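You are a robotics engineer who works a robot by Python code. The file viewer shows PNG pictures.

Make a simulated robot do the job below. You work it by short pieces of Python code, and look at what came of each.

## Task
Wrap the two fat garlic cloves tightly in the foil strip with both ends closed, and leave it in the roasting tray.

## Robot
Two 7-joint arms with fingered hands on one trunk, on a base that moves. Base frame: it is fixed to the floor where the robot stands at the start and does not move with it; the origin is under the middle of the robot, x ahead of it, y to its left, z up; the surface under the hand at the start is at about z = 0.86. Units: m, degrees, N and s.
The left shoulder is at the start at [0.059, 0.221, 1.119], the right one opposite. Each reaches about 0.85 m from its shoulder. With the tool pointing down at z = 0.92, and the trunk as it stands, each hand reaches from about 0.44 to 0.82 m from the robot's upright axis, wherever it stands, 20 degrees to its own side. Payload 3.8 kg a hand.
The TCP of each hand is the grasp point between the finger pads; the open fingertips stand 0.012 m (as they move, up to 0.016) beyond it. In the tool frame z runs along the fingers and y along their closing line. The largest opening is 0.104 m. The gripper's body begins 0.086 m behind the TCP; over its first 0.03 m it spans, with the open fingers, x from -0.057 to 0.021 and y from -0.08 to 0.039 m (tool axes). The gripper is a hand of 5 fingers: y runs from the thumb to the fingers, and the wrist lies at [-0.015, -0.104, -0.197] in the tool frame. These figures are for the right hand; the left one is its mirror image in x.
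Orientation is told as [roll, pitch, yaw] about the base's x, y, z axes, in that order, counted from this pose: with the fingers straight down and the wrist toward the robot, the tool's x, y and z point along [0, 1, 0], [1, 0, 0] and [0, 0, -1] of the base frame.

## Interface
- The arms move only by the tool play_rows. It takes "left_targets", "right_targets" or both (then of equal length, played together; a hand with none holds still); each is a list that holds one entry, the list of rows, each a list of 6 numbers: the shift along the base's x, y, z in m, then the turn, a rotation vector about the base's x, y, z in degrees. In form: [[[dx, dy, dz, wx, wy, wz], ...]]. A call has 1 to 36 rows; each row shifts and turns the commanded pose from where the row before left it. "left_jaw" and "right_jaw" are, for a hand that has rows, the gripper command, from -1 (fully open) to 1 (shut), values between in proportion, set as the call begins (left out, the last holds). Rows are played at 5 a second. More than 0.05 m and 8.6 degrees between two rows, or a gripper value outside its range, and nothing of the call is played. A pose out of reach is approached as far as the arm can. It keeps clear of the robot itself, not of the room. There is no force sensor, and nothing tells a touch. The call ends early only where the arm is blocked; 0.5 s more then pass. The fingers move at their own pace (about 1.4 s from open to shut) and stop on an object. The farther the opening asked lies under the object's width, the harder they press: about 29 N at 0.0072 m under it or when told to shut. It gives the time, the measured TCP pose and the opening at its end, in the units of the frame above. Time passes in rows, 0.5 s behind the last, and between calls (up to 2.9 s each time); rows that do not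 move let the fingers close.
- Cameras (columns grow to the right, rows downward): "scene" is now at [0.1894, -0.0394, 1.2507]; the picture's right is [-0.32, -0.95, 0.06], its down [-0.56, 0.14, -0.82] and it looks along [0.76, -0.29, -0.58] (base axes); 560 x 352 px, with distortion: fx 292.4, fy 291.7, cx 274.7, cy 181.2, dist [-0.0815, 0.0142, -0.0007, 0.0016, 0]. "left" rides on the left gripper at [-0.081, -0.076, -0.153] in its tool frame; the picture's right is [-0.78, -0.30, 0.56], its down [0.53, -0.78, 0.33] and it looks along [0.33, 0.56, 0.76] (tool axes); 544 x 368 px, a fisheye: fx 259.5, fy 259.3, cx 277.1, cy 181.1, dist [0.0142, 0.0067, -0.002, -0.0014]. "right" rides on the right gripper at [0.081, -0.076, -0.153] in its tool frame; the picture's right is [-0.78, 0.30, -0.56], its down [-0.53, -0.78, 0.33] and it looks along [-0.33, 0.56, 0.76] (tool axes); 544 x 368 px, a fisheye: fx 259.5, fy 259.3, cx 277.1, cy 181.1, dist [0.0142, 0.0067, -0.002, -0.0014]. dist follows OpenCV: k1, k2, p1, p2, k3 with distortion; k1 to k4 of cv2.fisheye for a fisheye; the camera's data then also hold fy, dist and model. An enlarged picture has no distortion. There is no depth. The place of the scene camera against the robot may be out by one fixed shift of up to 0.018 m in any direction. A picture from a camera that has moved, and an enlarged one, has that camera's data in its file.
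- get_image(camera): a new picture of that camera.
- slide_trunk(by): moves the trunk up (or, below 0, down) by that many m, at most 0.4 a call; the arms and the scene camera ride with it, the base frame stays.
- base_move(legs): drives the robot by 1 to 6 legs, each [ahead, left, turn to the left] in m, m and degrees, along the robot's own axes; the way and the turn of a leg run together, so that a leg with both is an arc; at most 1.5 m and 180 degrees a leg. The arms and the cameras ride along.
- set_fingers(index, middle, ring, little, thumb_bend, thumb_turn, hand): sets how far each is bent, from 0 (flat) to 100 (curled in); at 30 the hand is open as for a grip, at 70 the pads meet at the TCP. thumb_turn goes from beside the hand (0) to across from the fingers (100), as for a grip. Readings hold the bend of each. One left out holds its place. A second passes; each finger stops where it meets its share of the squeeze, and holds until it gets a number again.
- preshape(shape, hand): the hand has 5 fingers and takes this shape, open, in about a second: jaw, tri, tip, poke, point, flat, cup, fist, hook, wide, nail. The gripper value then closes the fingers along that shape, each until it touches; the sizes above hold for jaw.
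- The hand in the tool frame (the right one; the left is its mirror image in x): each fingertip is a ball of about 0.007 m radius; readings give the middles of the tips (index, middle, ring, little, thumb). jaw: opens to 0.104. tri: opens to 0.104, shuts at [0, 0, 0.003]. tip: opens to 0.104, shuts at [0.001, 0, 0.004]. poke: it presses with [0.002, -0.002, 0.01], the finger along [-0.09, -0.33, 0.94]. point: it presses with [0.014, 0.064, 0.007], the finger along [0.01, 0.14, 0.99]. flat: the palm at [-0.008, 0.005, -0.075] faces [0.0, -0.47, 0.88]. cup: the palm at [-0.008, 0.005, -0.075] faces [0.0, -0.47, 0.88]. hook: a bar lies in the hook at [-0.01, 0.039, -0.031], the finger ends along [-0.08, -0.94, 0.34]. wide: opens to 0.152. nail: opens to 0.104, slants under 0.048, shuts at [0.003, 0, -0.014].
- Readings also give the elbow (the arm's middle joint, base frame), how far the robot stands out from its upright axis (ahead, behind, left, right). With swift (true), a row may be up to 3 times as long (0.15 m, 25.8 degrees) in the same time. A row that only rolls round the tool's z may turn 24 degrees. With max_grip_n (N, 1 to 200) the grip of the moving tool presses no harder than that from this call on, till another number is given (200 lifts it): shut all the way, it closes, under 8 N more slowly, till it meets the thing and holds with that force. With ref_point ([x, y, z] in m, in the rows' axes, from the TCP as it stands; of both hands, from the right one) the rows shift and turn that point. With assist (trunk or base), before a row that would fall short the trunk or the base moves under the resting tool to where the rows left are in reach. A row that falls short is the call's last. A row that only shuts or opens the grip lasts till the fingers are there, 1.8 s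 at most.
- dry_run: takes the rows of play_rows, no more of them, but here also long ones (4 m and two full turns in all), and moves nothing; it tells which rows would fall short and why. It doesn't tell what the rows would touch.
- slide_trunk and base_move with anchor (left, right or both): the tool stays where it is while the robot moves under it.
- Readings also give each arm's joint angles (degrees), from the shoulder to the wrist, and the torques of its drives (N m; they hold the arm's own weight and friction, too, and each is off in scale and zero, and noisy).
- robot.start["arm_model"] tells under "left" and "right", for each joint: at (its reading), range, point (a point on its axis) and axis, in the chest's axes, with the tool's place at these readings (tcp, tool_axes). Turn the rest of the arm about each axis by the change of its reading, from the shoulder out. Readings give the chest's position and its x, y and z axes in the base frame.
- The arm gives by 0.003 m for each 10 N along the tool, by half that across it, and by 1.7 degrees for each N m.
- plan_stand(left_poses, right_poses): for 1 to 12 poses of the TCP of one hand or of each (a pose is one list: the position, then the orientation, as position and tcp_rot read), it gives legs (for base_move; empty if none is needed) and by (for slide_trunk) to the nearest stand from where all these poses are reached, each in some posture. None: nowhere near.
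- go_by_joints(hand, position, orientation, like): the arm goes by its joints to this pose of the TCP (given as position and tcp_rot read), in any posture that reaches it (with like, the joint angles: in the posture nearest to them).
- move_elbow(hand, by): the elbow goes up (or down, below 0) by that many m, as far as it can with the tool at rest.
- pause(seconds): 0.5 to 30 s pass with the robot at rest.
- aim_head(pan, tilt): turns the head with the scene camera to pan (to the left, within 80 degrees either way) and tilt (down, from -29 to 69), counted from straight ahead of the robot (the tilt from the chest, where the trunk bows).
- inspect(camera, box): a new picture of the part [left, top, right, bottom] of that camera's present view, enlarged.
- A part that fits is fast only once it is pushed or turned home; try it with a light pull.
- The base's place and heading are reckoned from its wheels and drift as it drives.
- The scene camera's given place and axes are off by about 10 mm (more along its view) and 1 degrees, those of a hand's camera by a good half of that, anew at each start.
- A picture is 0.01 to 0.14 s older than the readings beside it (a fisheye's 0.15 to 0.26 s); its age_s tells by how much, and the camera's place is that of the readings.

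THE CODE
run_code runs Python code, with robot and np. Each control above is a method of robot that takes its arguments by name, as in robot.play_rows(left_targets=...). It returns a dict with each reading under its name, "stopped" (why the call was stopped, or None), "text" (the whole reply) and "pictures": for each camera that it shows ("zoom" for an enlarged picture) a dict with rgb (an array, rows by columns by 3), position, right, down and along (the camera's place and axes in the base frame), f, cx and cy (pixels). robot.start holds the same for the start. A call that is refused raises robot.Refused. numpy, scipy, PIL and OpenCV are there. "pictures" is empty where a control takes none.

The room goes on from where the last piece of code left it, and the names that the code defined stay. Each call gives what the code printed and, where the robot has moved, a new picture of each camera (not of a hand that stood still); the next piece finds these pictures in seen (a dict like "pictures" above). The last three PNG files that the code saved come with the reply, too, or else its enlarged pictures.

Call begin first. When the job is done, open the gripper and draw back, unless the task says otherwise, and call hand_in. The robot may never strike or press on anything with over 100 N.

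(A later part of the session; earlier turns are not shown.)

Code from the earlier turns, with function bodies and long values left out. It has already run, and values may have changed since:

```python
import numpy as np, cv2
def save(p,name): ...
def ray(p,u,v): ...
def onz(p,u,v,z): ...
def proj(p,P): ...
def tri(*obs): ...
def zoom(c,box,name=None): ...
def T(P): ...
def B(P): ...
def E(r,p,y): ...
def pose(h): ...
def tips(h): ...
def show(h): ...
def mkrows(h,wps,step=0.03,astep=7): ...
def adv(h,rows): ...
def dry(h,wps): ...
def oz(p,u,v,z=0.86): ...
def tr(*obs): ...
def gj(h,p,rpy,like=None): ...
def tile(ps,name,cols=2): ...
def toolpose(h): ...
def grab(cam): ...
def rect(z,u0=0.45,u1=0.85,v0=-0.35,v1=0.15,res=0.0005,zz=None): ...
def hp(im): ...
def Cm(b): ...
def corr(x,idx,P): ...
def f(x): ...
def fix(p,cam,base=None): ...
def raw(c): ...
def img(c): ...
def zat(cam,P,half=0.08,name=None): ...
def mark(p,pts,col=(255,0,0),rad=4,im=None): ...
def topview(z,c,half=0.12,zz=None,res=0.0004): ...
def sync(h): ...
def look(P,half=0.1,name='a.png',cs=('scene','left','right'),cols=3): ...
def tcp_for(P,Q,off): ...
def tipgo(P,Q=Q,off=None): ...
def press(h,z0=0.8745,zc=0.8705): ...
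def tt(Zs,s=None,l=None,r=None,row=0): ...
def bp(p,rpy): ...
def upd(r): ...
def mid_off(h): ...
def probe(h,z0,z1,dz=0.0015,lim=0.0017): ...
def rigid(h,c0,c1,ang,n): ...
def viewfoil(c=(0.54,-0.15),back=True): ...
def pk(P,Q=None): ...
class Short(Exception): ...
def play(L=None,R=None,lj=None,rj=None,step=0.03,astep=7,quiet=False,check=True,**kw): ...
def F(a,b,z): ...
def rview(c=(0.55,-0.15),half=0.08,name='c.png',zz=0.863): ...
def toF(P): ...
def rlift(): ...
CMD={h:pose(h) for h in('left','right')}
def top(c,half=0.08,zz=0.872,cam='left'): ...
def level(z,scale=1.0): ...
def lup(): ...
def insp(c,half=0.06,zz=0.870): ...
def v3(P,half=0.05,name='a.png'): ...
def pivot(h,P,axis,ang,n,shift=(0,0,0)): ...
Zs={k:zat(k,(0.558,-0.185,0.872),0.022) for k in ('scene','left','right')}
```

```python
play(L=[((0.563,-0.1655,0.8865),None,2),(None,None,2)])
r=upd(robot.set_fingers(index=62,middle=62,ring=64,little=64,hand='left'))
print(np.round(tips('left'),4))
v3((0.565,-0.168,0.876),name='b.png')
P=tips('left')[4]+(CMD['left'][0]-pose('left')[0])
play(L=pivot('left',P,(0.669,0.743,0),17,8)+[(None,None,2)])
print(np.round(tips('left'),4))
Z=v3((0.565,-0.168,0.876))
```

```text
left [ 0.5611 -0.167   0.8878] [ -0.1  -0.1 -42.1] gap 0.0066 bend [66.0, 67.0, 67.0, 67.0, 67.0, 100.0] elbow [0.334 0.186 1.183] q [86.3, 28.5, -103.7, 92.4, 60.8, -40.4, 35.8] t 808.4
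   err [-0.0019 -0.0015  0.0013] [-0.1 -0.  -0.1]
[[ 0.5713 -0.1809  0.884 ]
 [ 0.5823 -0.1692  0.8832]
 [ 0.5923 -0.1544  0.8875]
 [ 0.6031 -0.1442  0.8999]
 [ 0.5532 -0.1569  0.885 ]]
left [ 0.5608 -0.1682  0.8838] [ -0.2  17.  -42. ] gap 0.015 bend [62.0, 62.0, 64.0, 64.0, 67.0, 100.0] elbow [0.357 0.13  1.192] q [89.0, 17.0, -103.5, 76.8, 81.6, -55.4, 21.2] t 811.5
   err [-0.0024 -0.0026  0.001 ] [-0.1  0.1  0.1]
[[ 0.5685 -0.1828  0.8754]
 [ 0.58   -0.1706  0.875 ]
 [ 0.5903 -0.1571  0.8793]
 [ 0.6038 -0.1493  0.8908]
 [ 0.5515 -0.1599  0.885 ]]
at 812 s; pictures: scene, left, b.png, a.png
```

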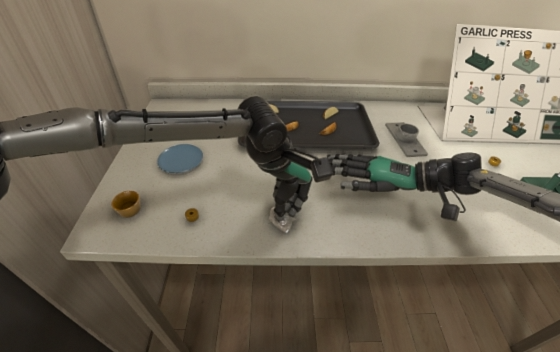

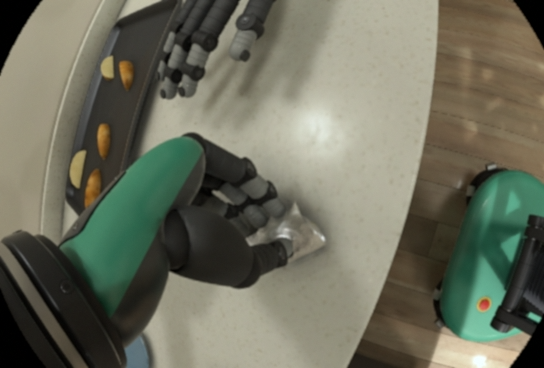

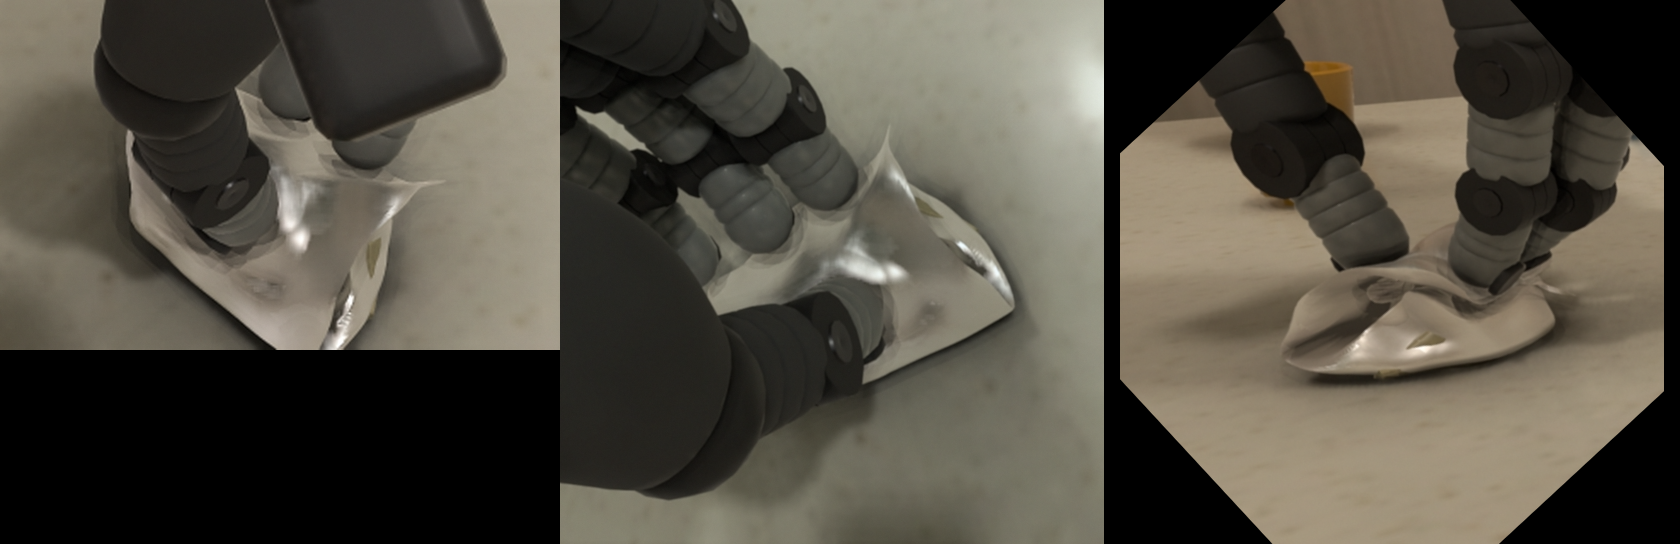

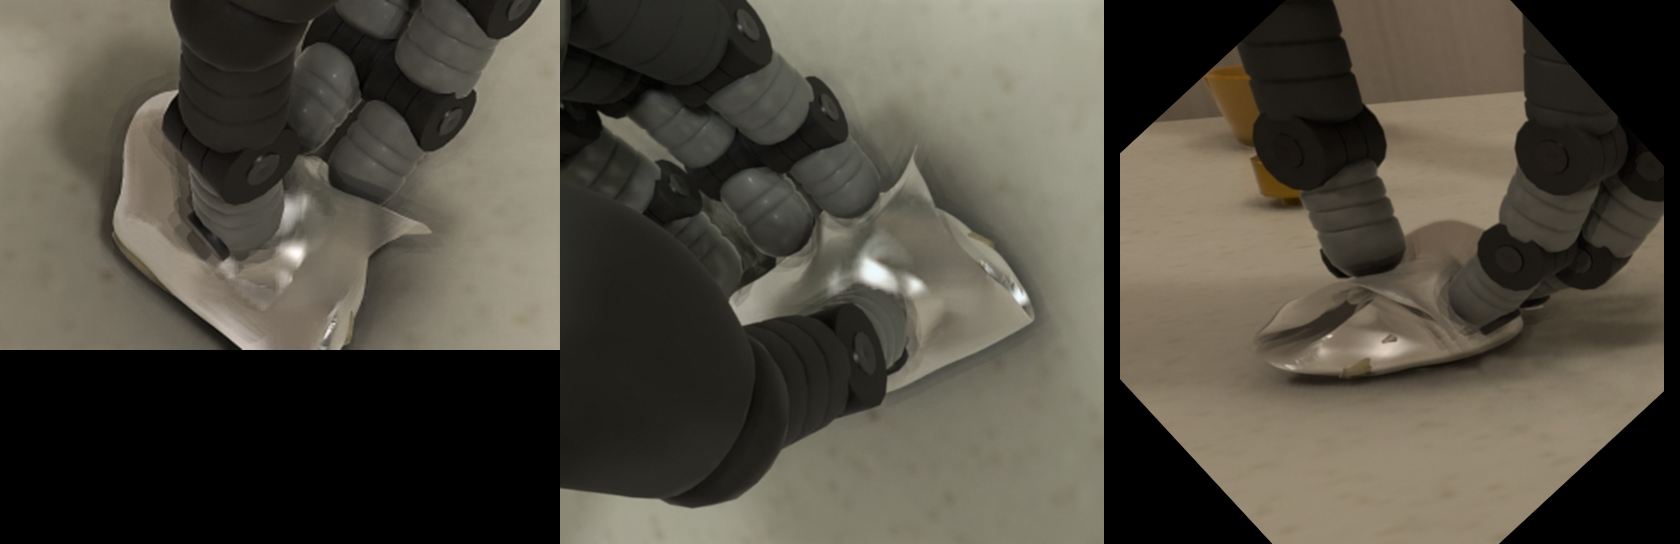

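```python
p=CMD['left'][0]
play(L=[(p+[0.002,-0.002,0.012],None,4),(p+[0.003,-0.003,0.04],None,4),((0.62,-0.15,0.94),(0,0,-45)),((0.675,-0.13,0.935),(0,0,-48)),(None,None,2)],quiet=True)
Z=insp((0.56,-0.165),0.04)
```

```text
at 815 s; pictures: scene, left, a.png
```

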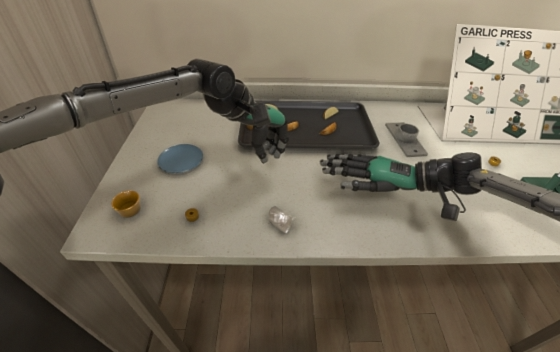

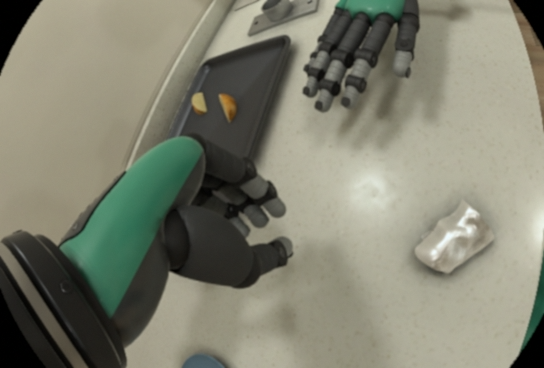

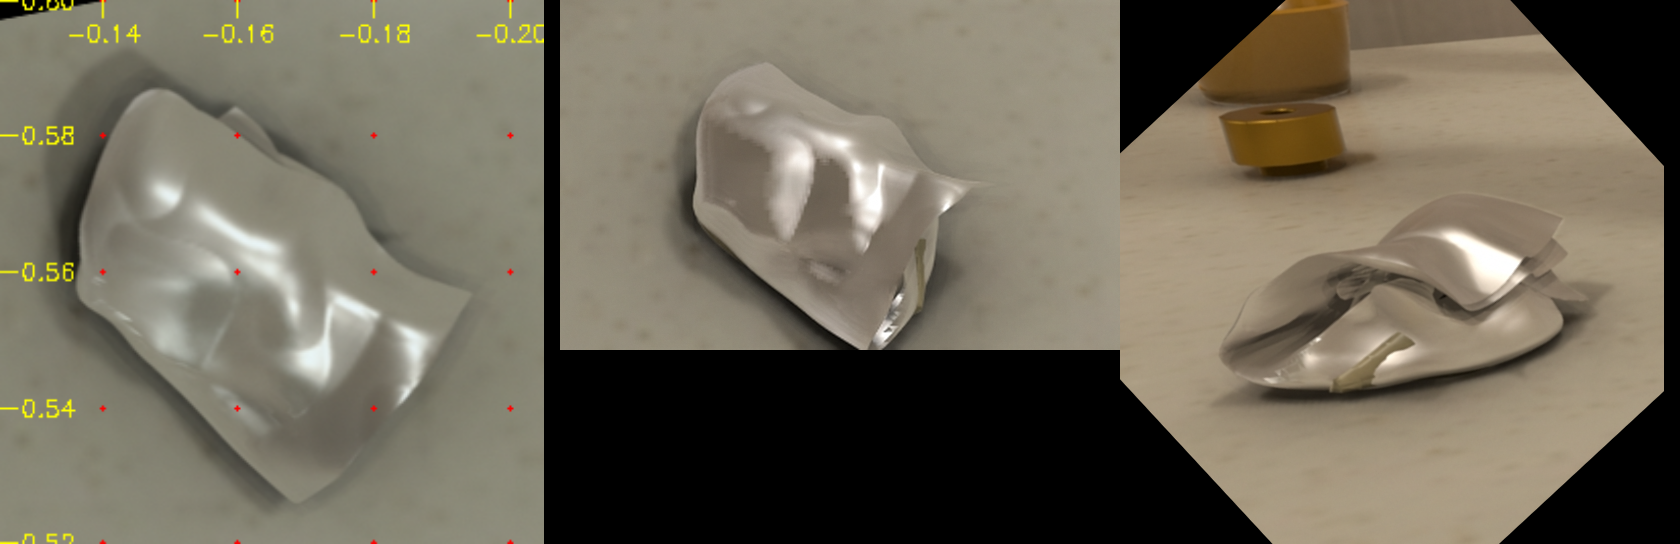

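```python
w=[((0.665,-0.10,0.94),(0,-15,-70)),((0.66,-0.08,0.925),(0,-40,-75))]
try:
    play(L=w+[(None,None,2)])
except Short as e: print(e)
Zs={k:zat(k,(0.56,-0.163,0.873),0.04) for k in ('scene','left','right')}
print(T(Zs['left']['position']))
tile([Zs['scene'],level(Zs['left']),level(Zs['right'])],'a.png',3)
```

```text
left [ 0.6593 -0.0807  0.9251] [  0.1 -40.3 -75.2] gap 0.015 bend [62.0, 61.0, 64.0, 64.0, 67.0, 100.0] elbow [0.302 0.178 1.076] q [58.0, 26.0, -54.8, 47.9, 135.9, -59.4, -93.6] t 816.8
   err [-0.0007 -0.0007  0.0001] [-0.3 -0.2 -0.1]
[0.5412 0.042  0.9926]
at 817 s; pictures: scene, left, a.png
```

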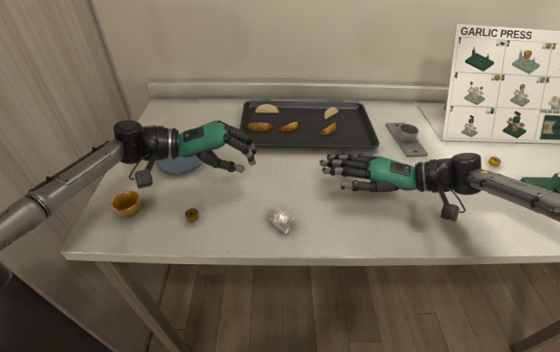

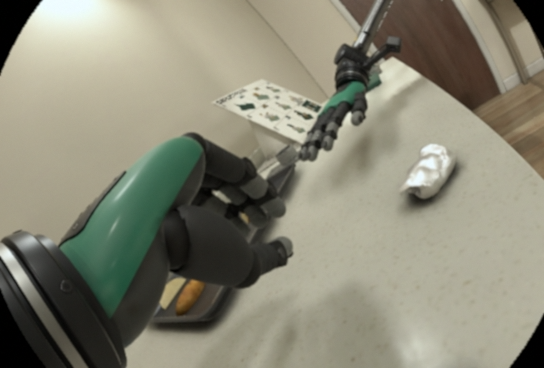

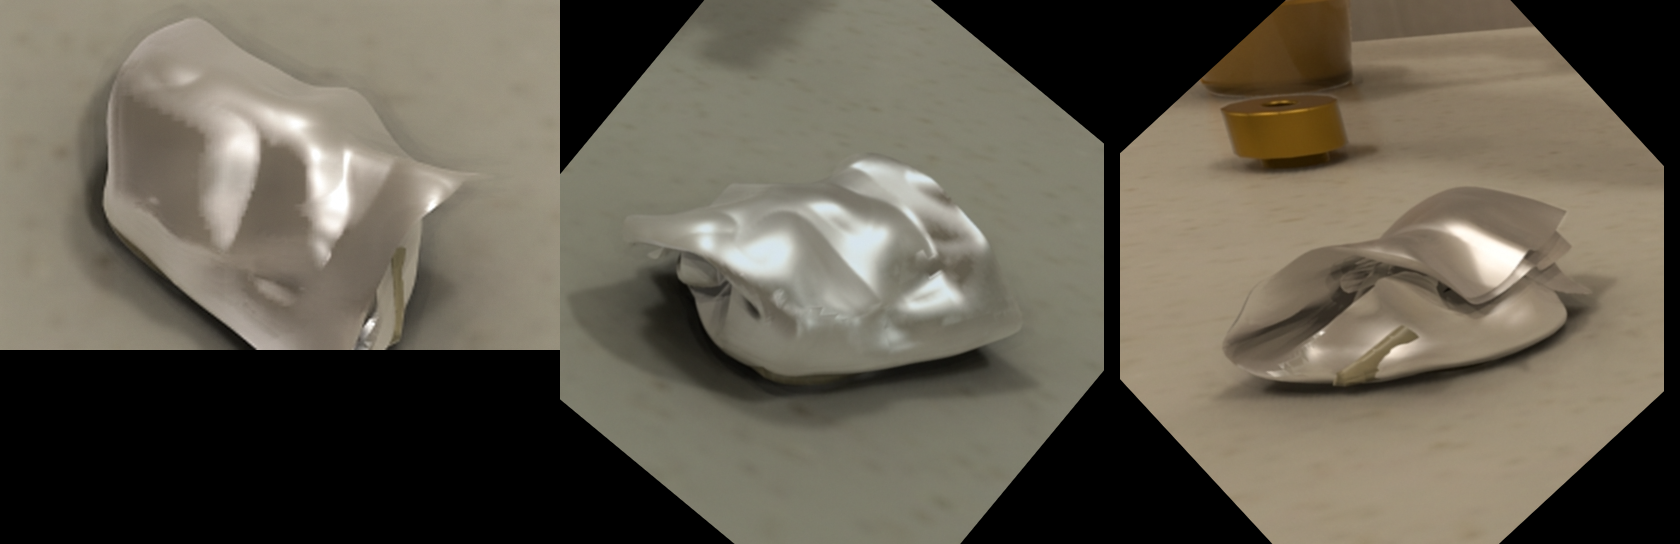

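```python
play(L=[((0.665,-0.10,0.945),(0,-10,-65)),((0.60,-0.14,0.94),(0,0,-10)),((0.572,-0.154,0.915),(0,0,22),5),(None,None,2)],lj=0.78,max_grip_n=10)
print(np.round(tips('left'),4))
e=pose('left')[0]-CMD['left'][0]
play(L=[((0.572-e[0],-0.154-e[1],0.892),None,6),(None,None,2)])
print(np.round(tips('left'),4))
Z=v3((0.565,-0.16,0.876))
```

```text
left [ 0.5714 -0.1559  0.9159] [ 0.2 -0.3 22. ] gap 0.0115 bend [66.0, 65.0, 65.0, 66.0, 65.0, 100.0] elbow [0.357 0.12  1.186] q [86.8, 14.8, -100.3, 89.0, 46.2, -84.8, 103.0] t 820.9
   err [-0.0006 -0.0019  0.0009] [ 0.3 -0.2  0. ]
[[ 0.5852 -0.1565  0.9117]
 [ 0.5796 -0.1414  0.9122]
 [ 0.5741 -0.1252  0.9153]
 [ 0.5684 -0.1108  0.9287]
 [ 0.5582 -0.1602  0.9133]]
left [ 0.5724 -0.1535  0.8936] [ 0.1 -0.3 21.9] gap 0.0115 bend [66.0, 65.0, 65.0, 66.0, 65.0, 100.0] elbow [0.36  0.116 1.179] q [85.8, 14.4, -102.4, 87.8, 45.1, -82.5, 104.1] t 822.9
   err [-0.0001 -0.0014  0.0016] [ 0.2 -0.2 -0.1]
[[ 0.5863 -0.154   0.8895]
 [ 0.5806 -0.1389  0.8899]
 [ 0.5752 -0.1227  0.8929]
 [ 0.5695 -0.1083  0.9063]
 [ 0.5593 -0.1577  0.891 ]]
at 823 s; pictures: scene, left, a.png
```

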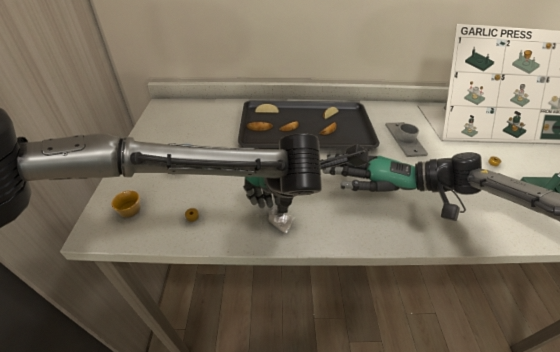

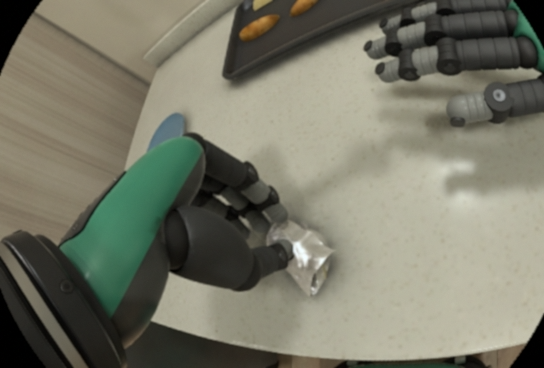

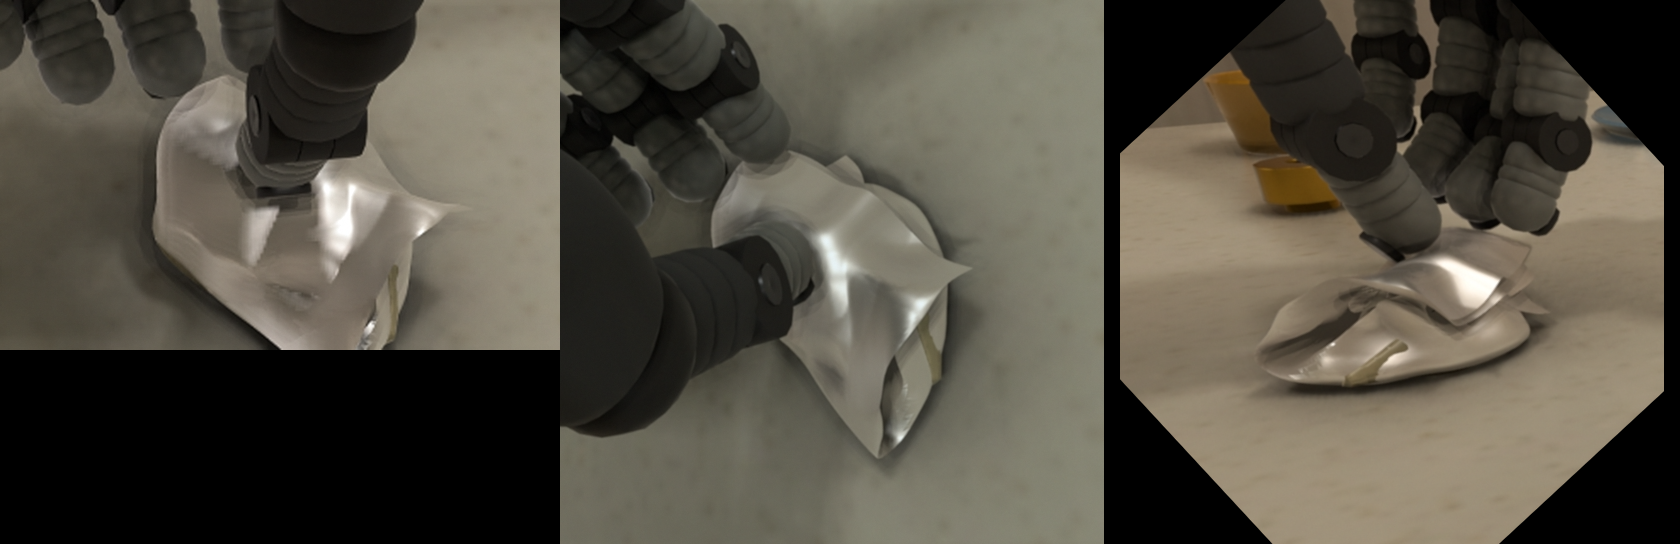

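```python
p=CMD['left'][0]
play(L=[(p+[-0.003,-0.004,0.001],None,2),(p+[-0.003,-0.004,-0.004],None,3),(None,None,1)],quiet=True)
P=tips('left')[4]+(CMD['left'][0]-pose('left')[0])
play(L=pivot('left',P,(-0.375,0.927,0),22,9)+[(None,None,2)])
print(np.round(tips('left'),4))
Z=v3((0.565,-0.16,0.876))
```

```text
left [ 0.5679 -0.1579  0.8817] [-0.  21.8 21.8] gap 0.0115 bend [66.0, 65.0, 65.0, 66.0, 65.0, 100.0] elbow [0.356 0.117 1.164] q [82.2, 13.7, -93.9, 73.3, 65.6, -78.6, 85.1] t 826.6
   err [-0.0017 -0.0018 -0.0009] [ 0.1 -0.2 -0.2]
[[ 0.5794 -0.1594  0.8731]
 [ 0.5739 -0.1443  0.8733]
 [ 0.5695 -0.1277  0.8758]
 [ 0.5685 -0.1114  0.8881]
 [ 0.5548 -0.1621  0.8845]]
at 827 s; pictures: scene, left, a.png
```

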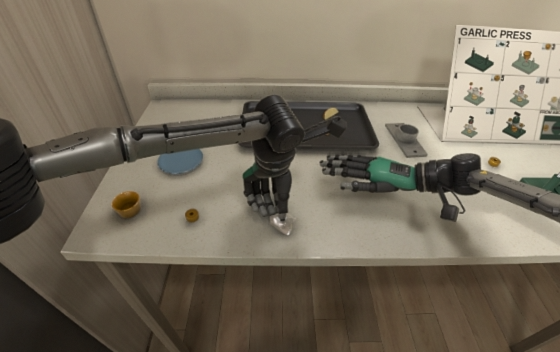

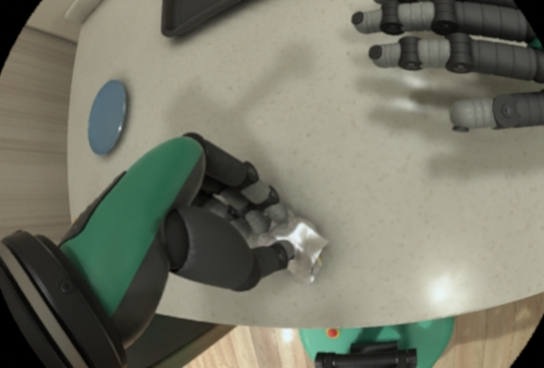

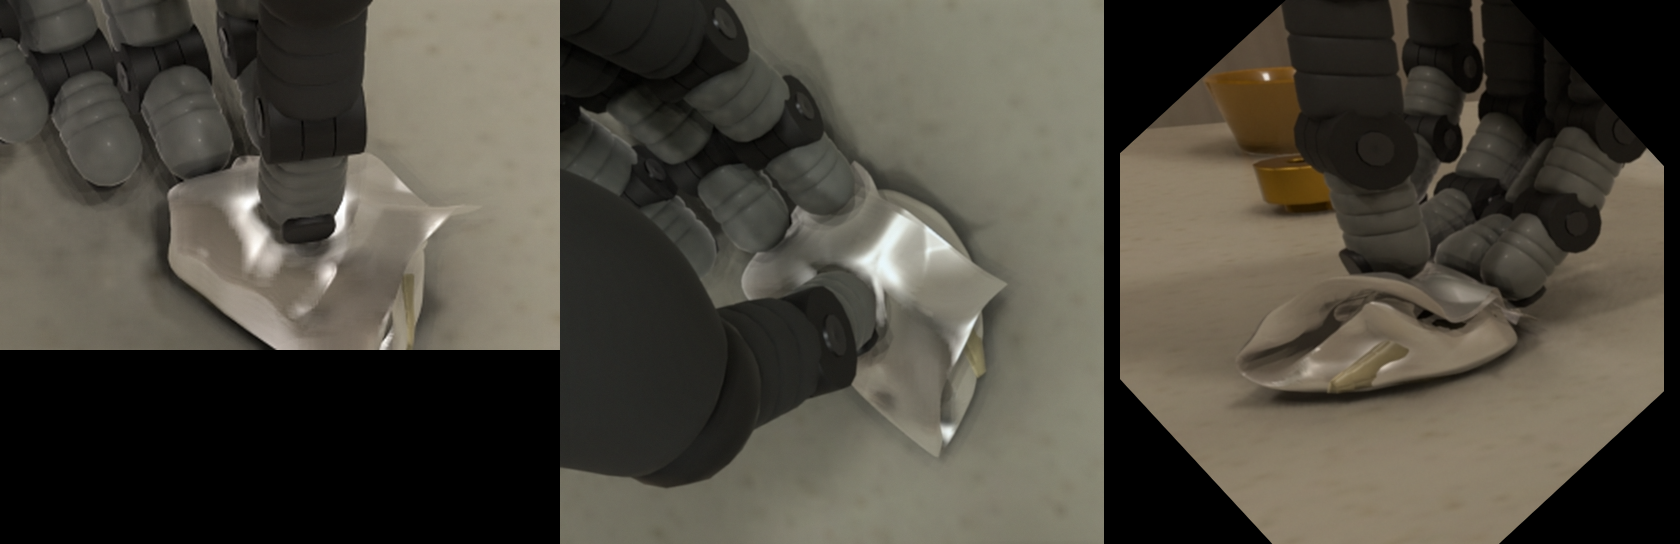

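```python
p=CMD['left'][0]
play(L=[(p+[0.003,0.001,0.012],None,4),(p+[0.003,0.001,0.04],None,4),((0.62,-0.15,0.94),(0,0,-30)),((0.66,-0.16,0.935),(0,0,-48)),(None,None,2)],quiet=True)
Z=insp((0.555,-0.165),0.04)
Zs={k:zat(k,(0.548,-0.18,0.868),0.02) for k in ('scene','left','right')}
tile([Zs['scene'],Zs['left'],level(Zs['right'])],'b.png',3)
```

```text
at 831 s; pictures: scene, left, a.png, b.png
```

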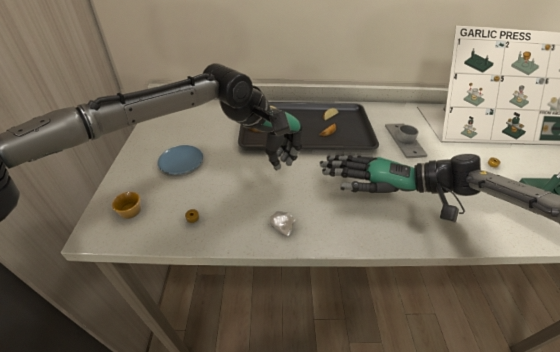

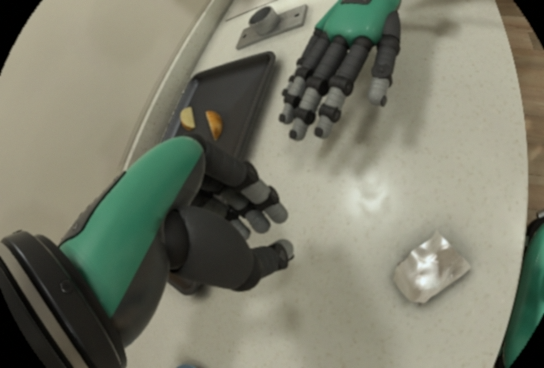

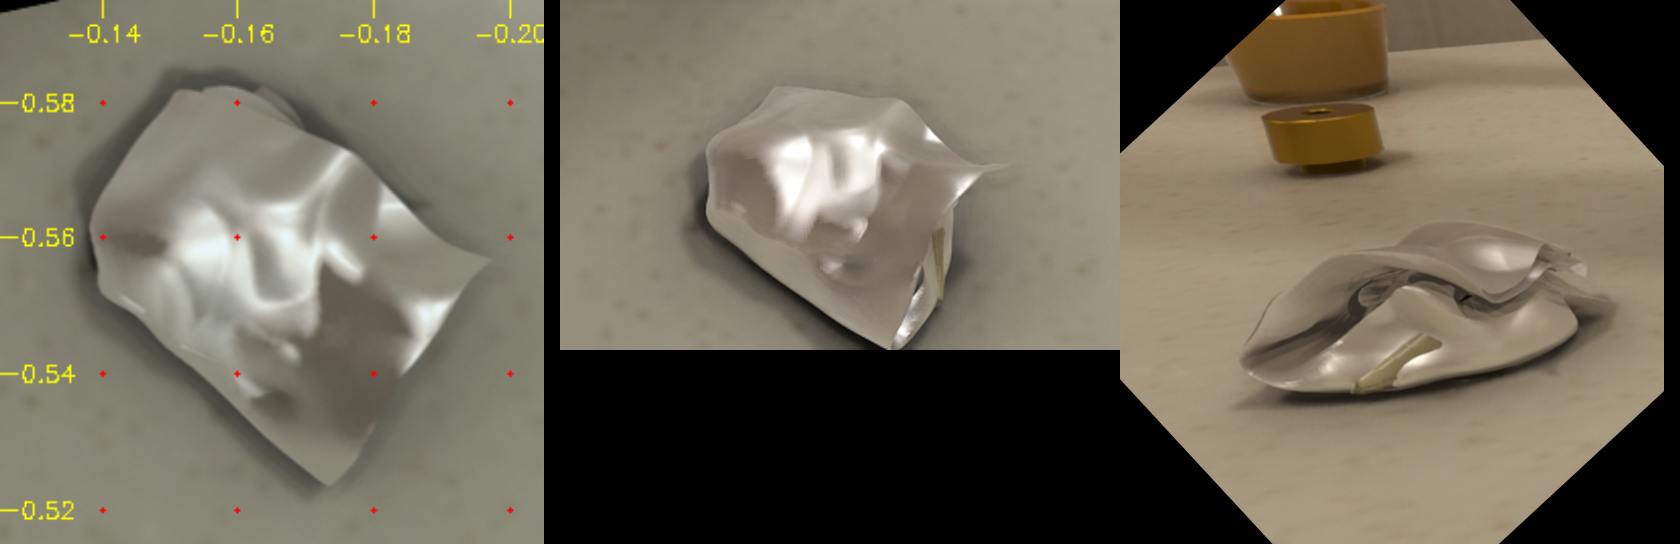

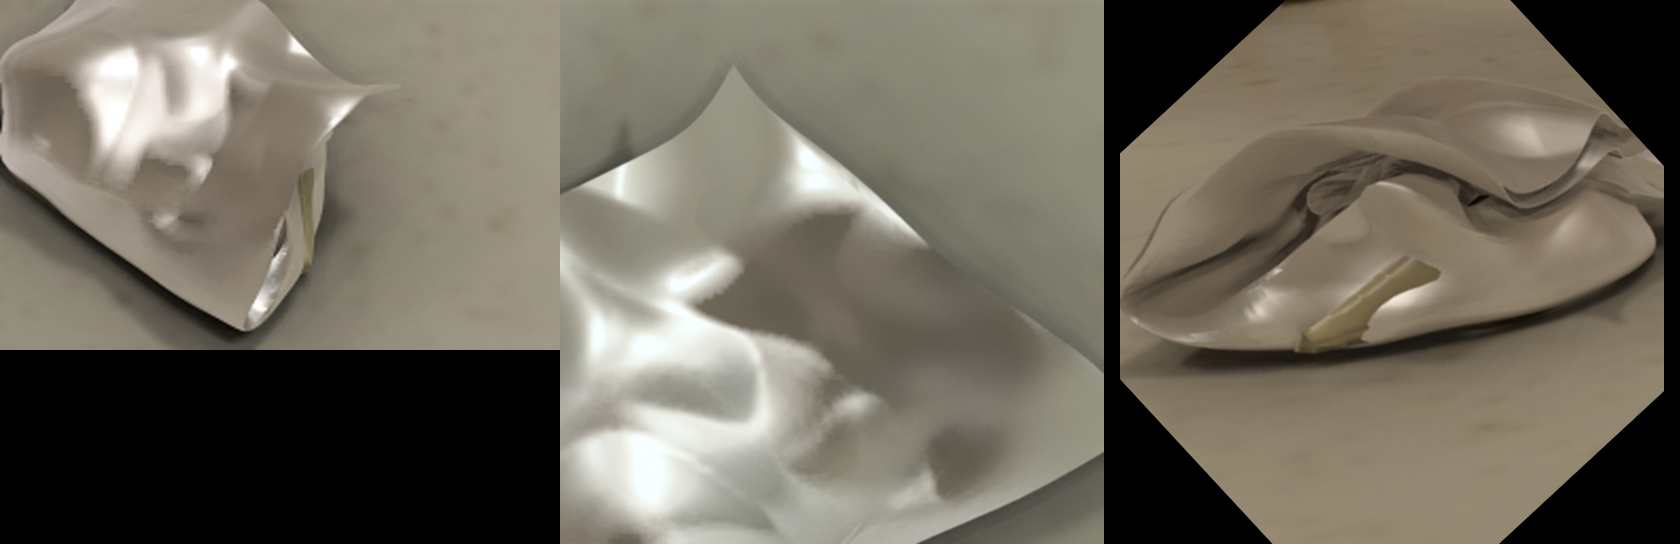

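```python
play(L=[((0.60,-0.17,0.93),(0,0,-30)),((0.546,-0.174,0.915),(0,0,-18),6),(None,None,2)],lj=-0.1,max_grip_n=3)
e=pose('left')[0]-CMD['left'][0]
play(L=[((0.546-e[0],-0.174-e[1],0.875),None,8),(None,None,2)])
print(np.round(tips('left'),4))
Z=v3((0.55,-0.172,0.873),0.045)
```

```text
left [ 0.5458 -0.176   0.9157] [ -0.1  -0.4 -17.8] gap 0.0559 bend [48.0, 48.0, 48.0, 48.0, 49.0, 100.0] elbow [0.345 0.178 1.176] q [84.3, 26.1, -97.9, 100.6, 43.9, -62.6, 69.7] t 833.4
   err [-0.0002 -0.002   0.0007] [-0.2 -0.3  0.2]
left [ 0.5453 -0.1737  0.8748] [ -0.1  -0.3 -17.8] gap 0.0559 bend [48.0, 48.0, 48.0, 48.0, 49.0, 100.0] elbow [0.338 0.173 1.158] q [80.1, 25.2, -99.5, 97.5, 39.3, -59.5, 70.7] t 835.5
   err [-0.0009 -0.0016 -0.0002] [-0.2 -0.3  0.2]
[[ 0.5783 -0.1905  0.8713]
 [ 0.5827 -0.1749  0.8716]
 [ 0.5884 -0.1581  0.8742]
 [ 0.5944 -0.1452  0.8869]
 [ 0.5104 -0.1623  0.8715]]
at 836 s; pictures: scene, left, a.png
```

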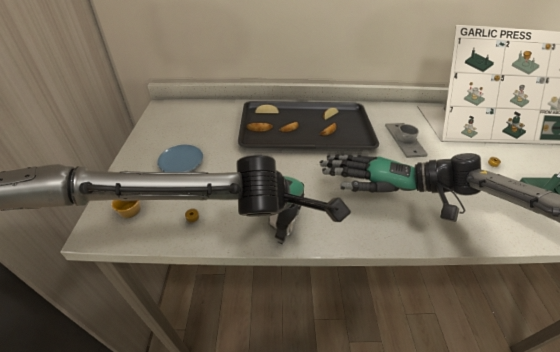

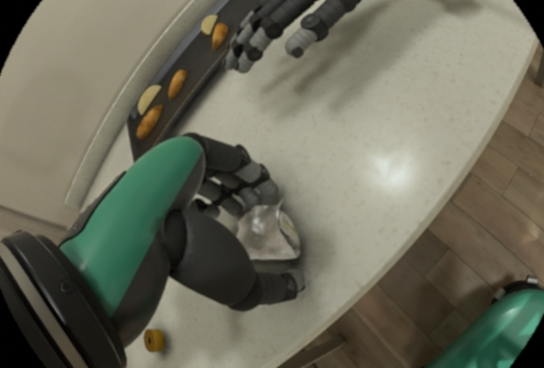

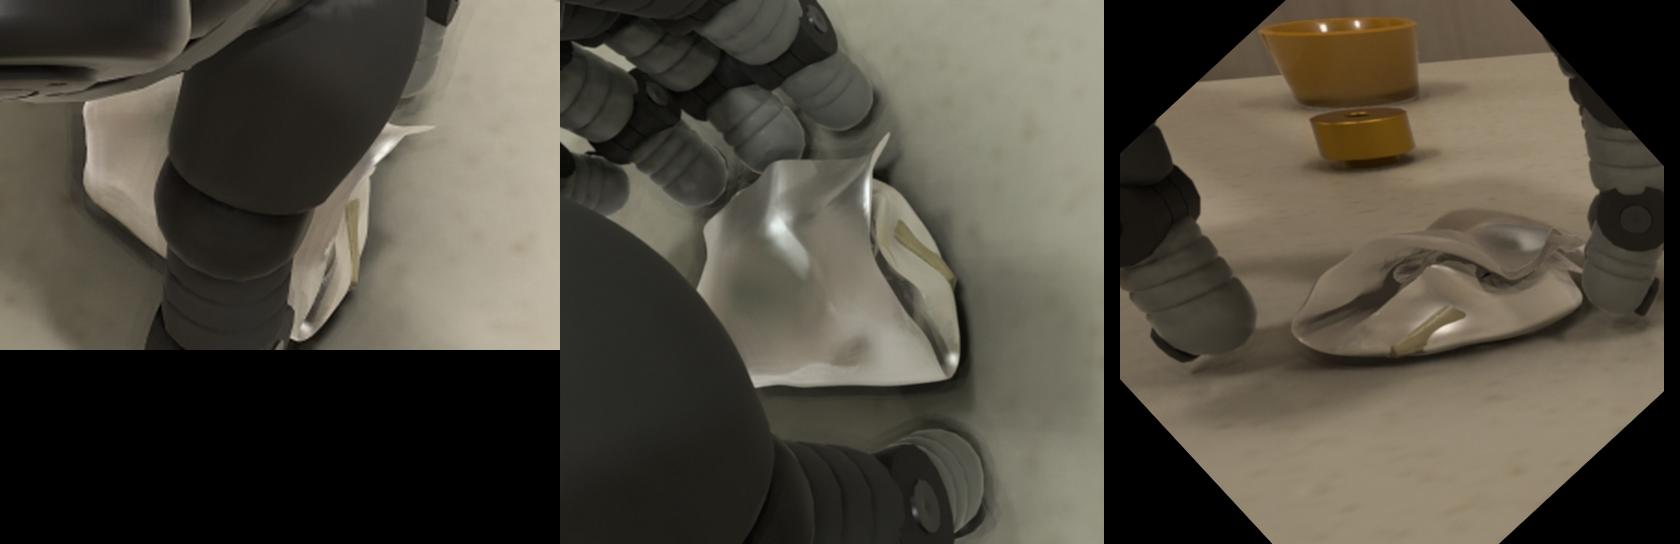

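```python
upd(robot.set_fingers(index=55,middle=51,ring=46,little=46,thumb_bend=55,hand='left')); show('left')
upd(robot.set_fingers(thumb_bend=59,hand='left')); show('left')
print(np.round(tips('left'),4))
v3((0.55,-0.175,0.872),0.035,'b.png')
upd(robot.set_fingers(index=57,thumb_bend=63,hand='left')); show('left')
print(np.round(tips('left'),4))
Z=v3((0.55,-0.175,0.872),0.035)
```

```text
left [ 0.5453 -0.1737  0.8749] [ -0.1  -0.3 -17.8] gap 0.0416 bend [54.0, 51.0, 46.0, 48.0, 52.0, 100.0] elbow [0.34  0.171 1.154] q [80.1, 25.3, -99.5, 97.5, 39.3, -59.5, 70.7] t 836.6
left [ 0.5453 -0.1737  0.875 ] [ -0.1  -0.3 -17.8] gap 0.0343 bend [55.0, 51.0, 46.0, 48.0, 54.0, 100.0] elbow [0.34  0.171 1.154] q [80.1, 25.3, -99.5, 97.5, 39.3, -59.5, 70.7] t 837.5
[[ 0.5684 -0.1875  0.8704]
 [ 0.5791 -0.1731  0.8713]
 [ 0.5918 -0.1591  0.875 ]
 [ 0.5944 -0.1452  0.8871]
 [ 0.5243 -0.169   0.8721]]
left [ 0.5453 -0.1737  0.875 ] [ -0.1  -0.3 -17.8] gap 0.0278 bend [56.0, 51.0, 46.0, 48.0, 63.0, 100.0] elbow [0.34  0.171 1.154] q [80.1, 25.3, -99.5, 97.5, 39.3, -59.5, 70.7] t 838.5
[[ 0.5677 -0.1874  0.871 ]
 [ 0.5791 -0.1731  0.8713]
 [ 0.5918 -0.1591  0.875 ]
 [ 0.5944 -0.1452  0.8871]
 [ 0.5273 -0.1714  0.8714]]
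at 839 s; pictures: scene, left, b.png, a.png
```

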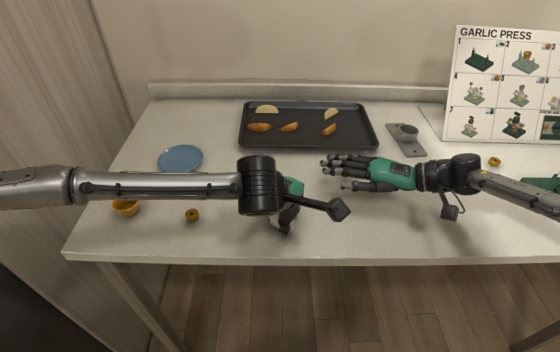

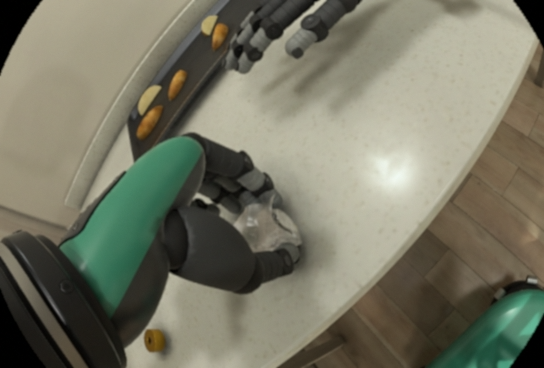

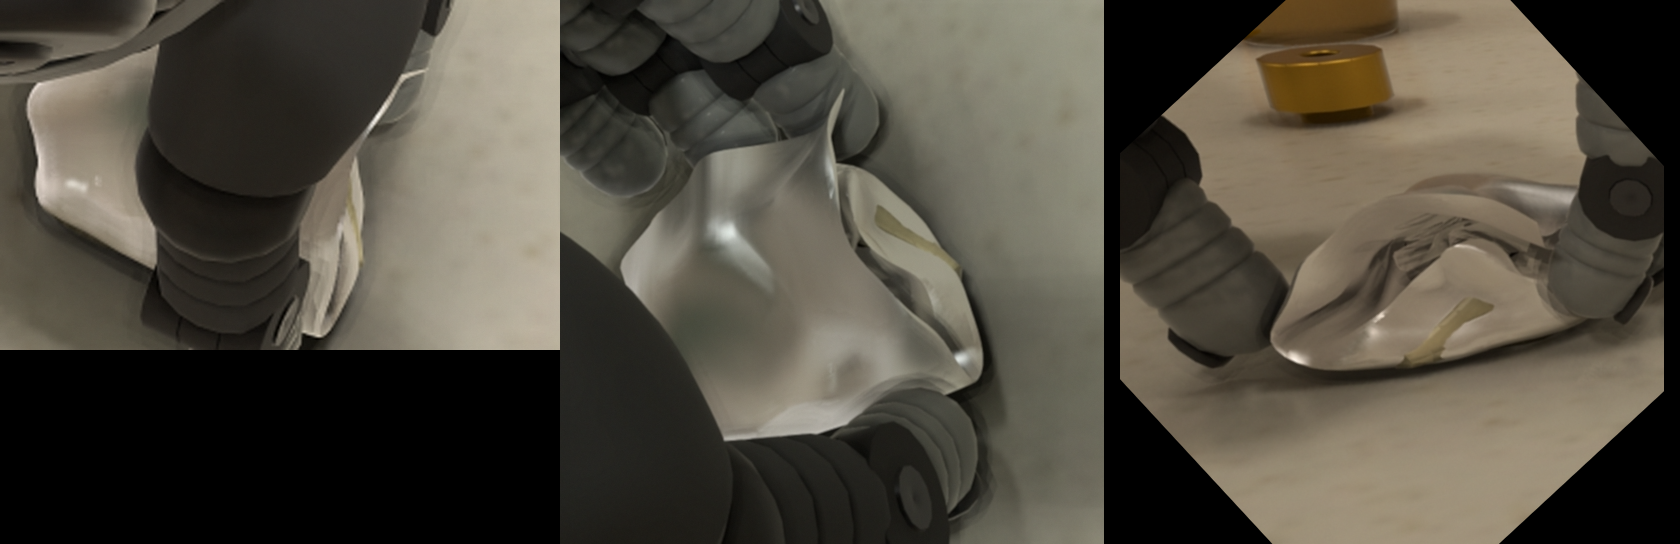

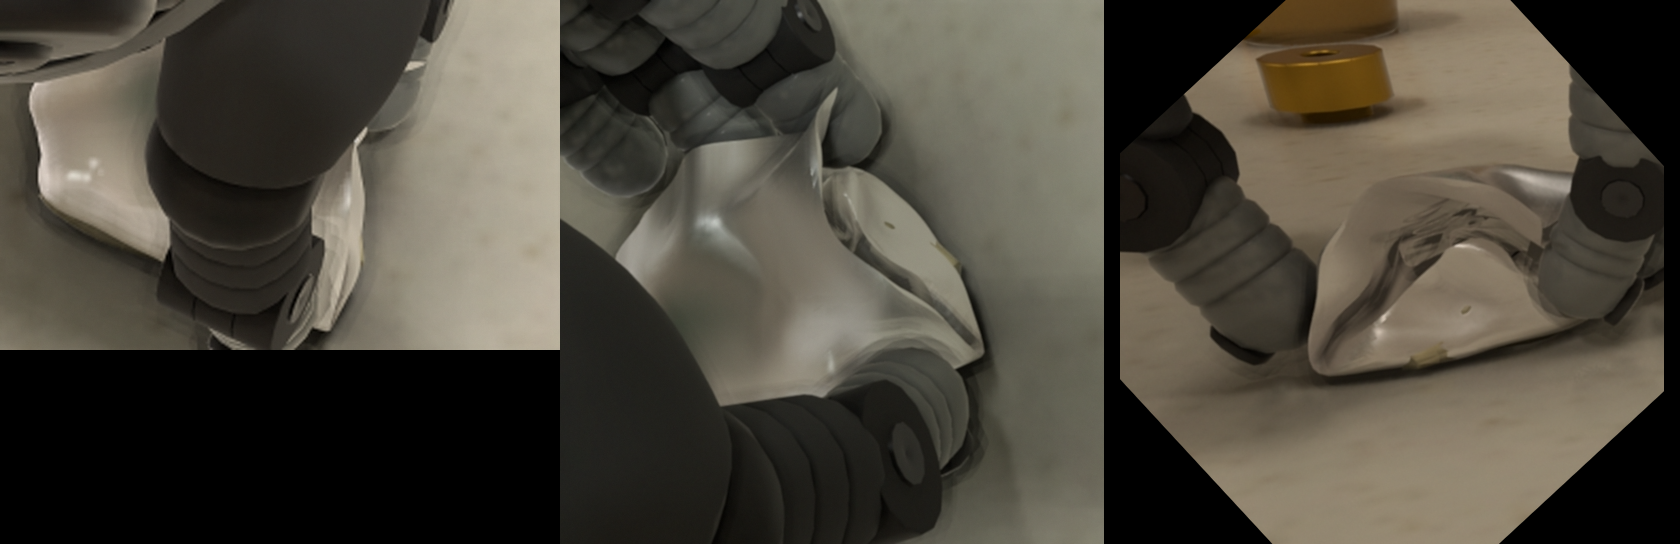

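```python
upd(robot.set_fingers(middle=53,thumb_bend=66,hand='left')); show('left')
print(np.round(tips('left'),4))
v3((0.552,-0.168,0.872),0.04,'b.png')
p=CMD['left'][0]
play(L=[(p+[0,0,0.015],None,6),(None,None,2)])
Z=v3((0.552,-0.168,0.885),0.045)
```

```text
left [ 0.5453 -0.1737  0.875 ] [ -0.1  -0.3 -17.8] gap 0.0228 bend [56.0, 53.0, 46.0, 48.0, 66.0, 100.0] elbow [0.34  0.171 1.154] q [80.1, 25.3, -99.5, 97.5, 39.3, -59.5, 70.7] t 839.4
[[ 0.5677 -0.1874  0.871 ]
 [ 0.5776 -0.1725  0.8706]
 [ 0.5918 -0.1591  0.875 ]
 [ 0.5944 -0.1452  0.8871]
 [ 0.5328 -0.1731  0.8716]]
left [ 0.5454 -0.1736  0.8886] [ -0.1  -0.3 -17.8] gap 0.0228 bend [56.0, 53.0, 46.0, 48.0, 66.0, 100.0] elbow [0.34  0.171 1.168] q [82.0, 25.7, -99.7, 98.8, 41.1, -60.2, 70.7] t 841.4
   err [-0.0008 -0.0016 -0.0014] [-0.2 -0.3  0.2]
at 841 s; pictures: scene, left, b.png, a.png
```

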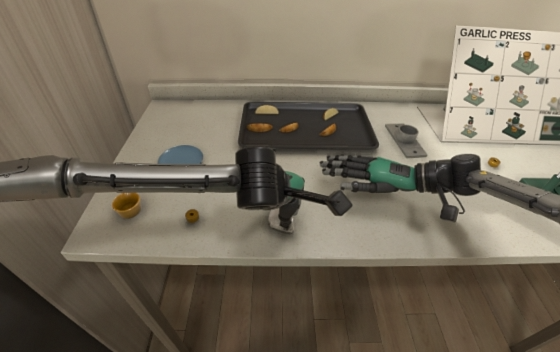

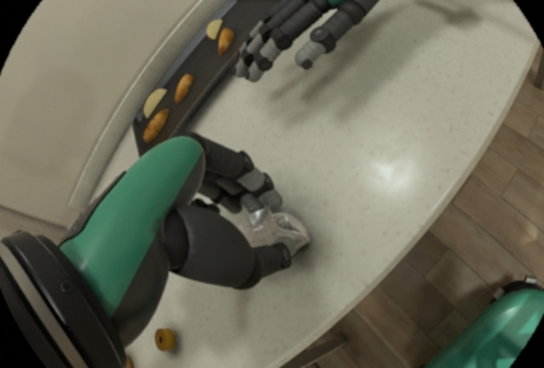

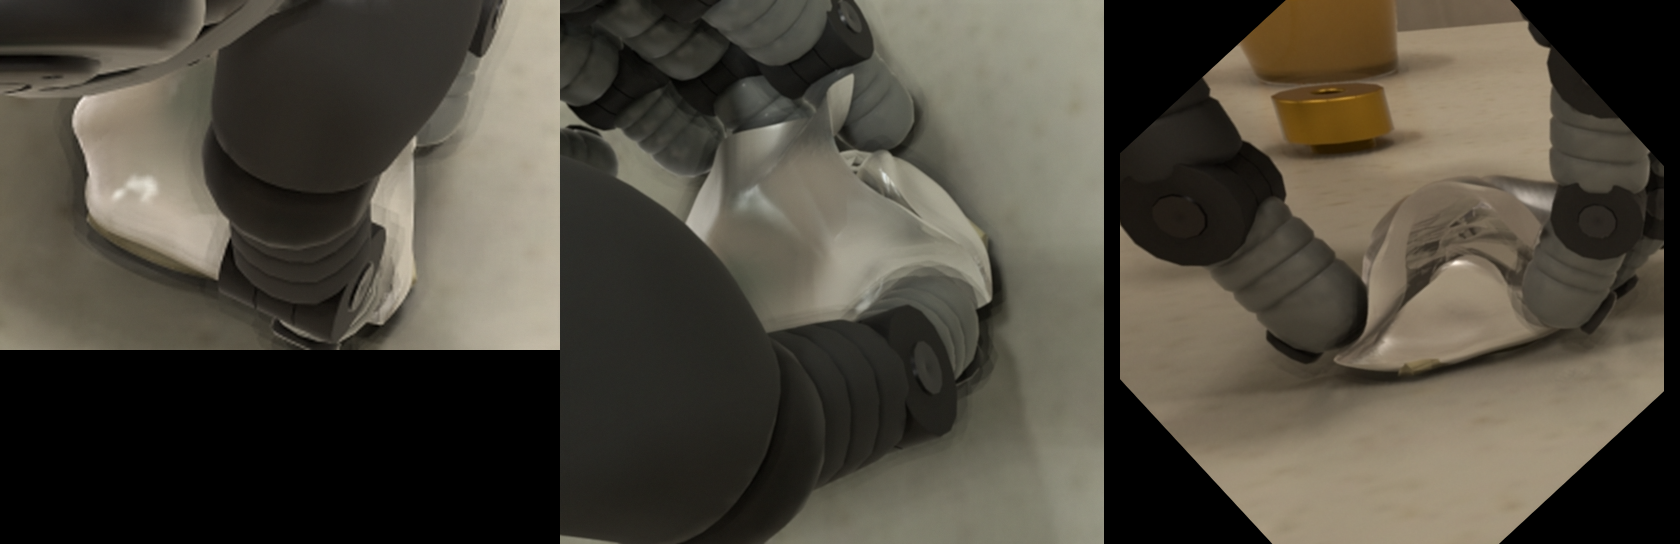

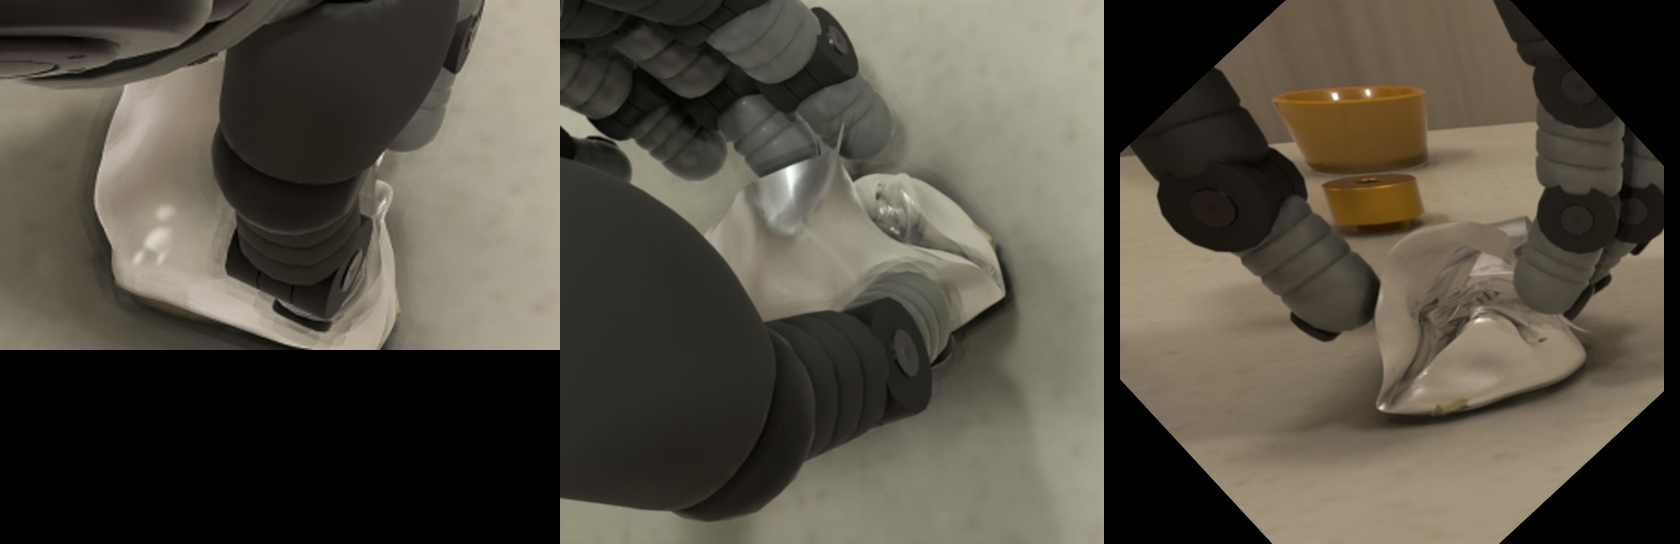

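```python
upd(robot.set_fingers(index=45,middle=45,ring=45,little=45,thumb_bend=55,hand='left'))
p=CMD['left'][0]
play(L=[(p+[0,0,0.035],None,5),((0.62,-0.15,0.94),(0,0,-30)),((0.66,-0.16,0.935),(0,0,-48)),(None,None,2)],quiet=True)
play(L=[(None,None,3)],lj=0.85,max_grip_n=10,quiet=True)
Z=insp((0.555,-0.165),0.04)
```

```text
at 848 s; pictures: scene, left, a.png
```

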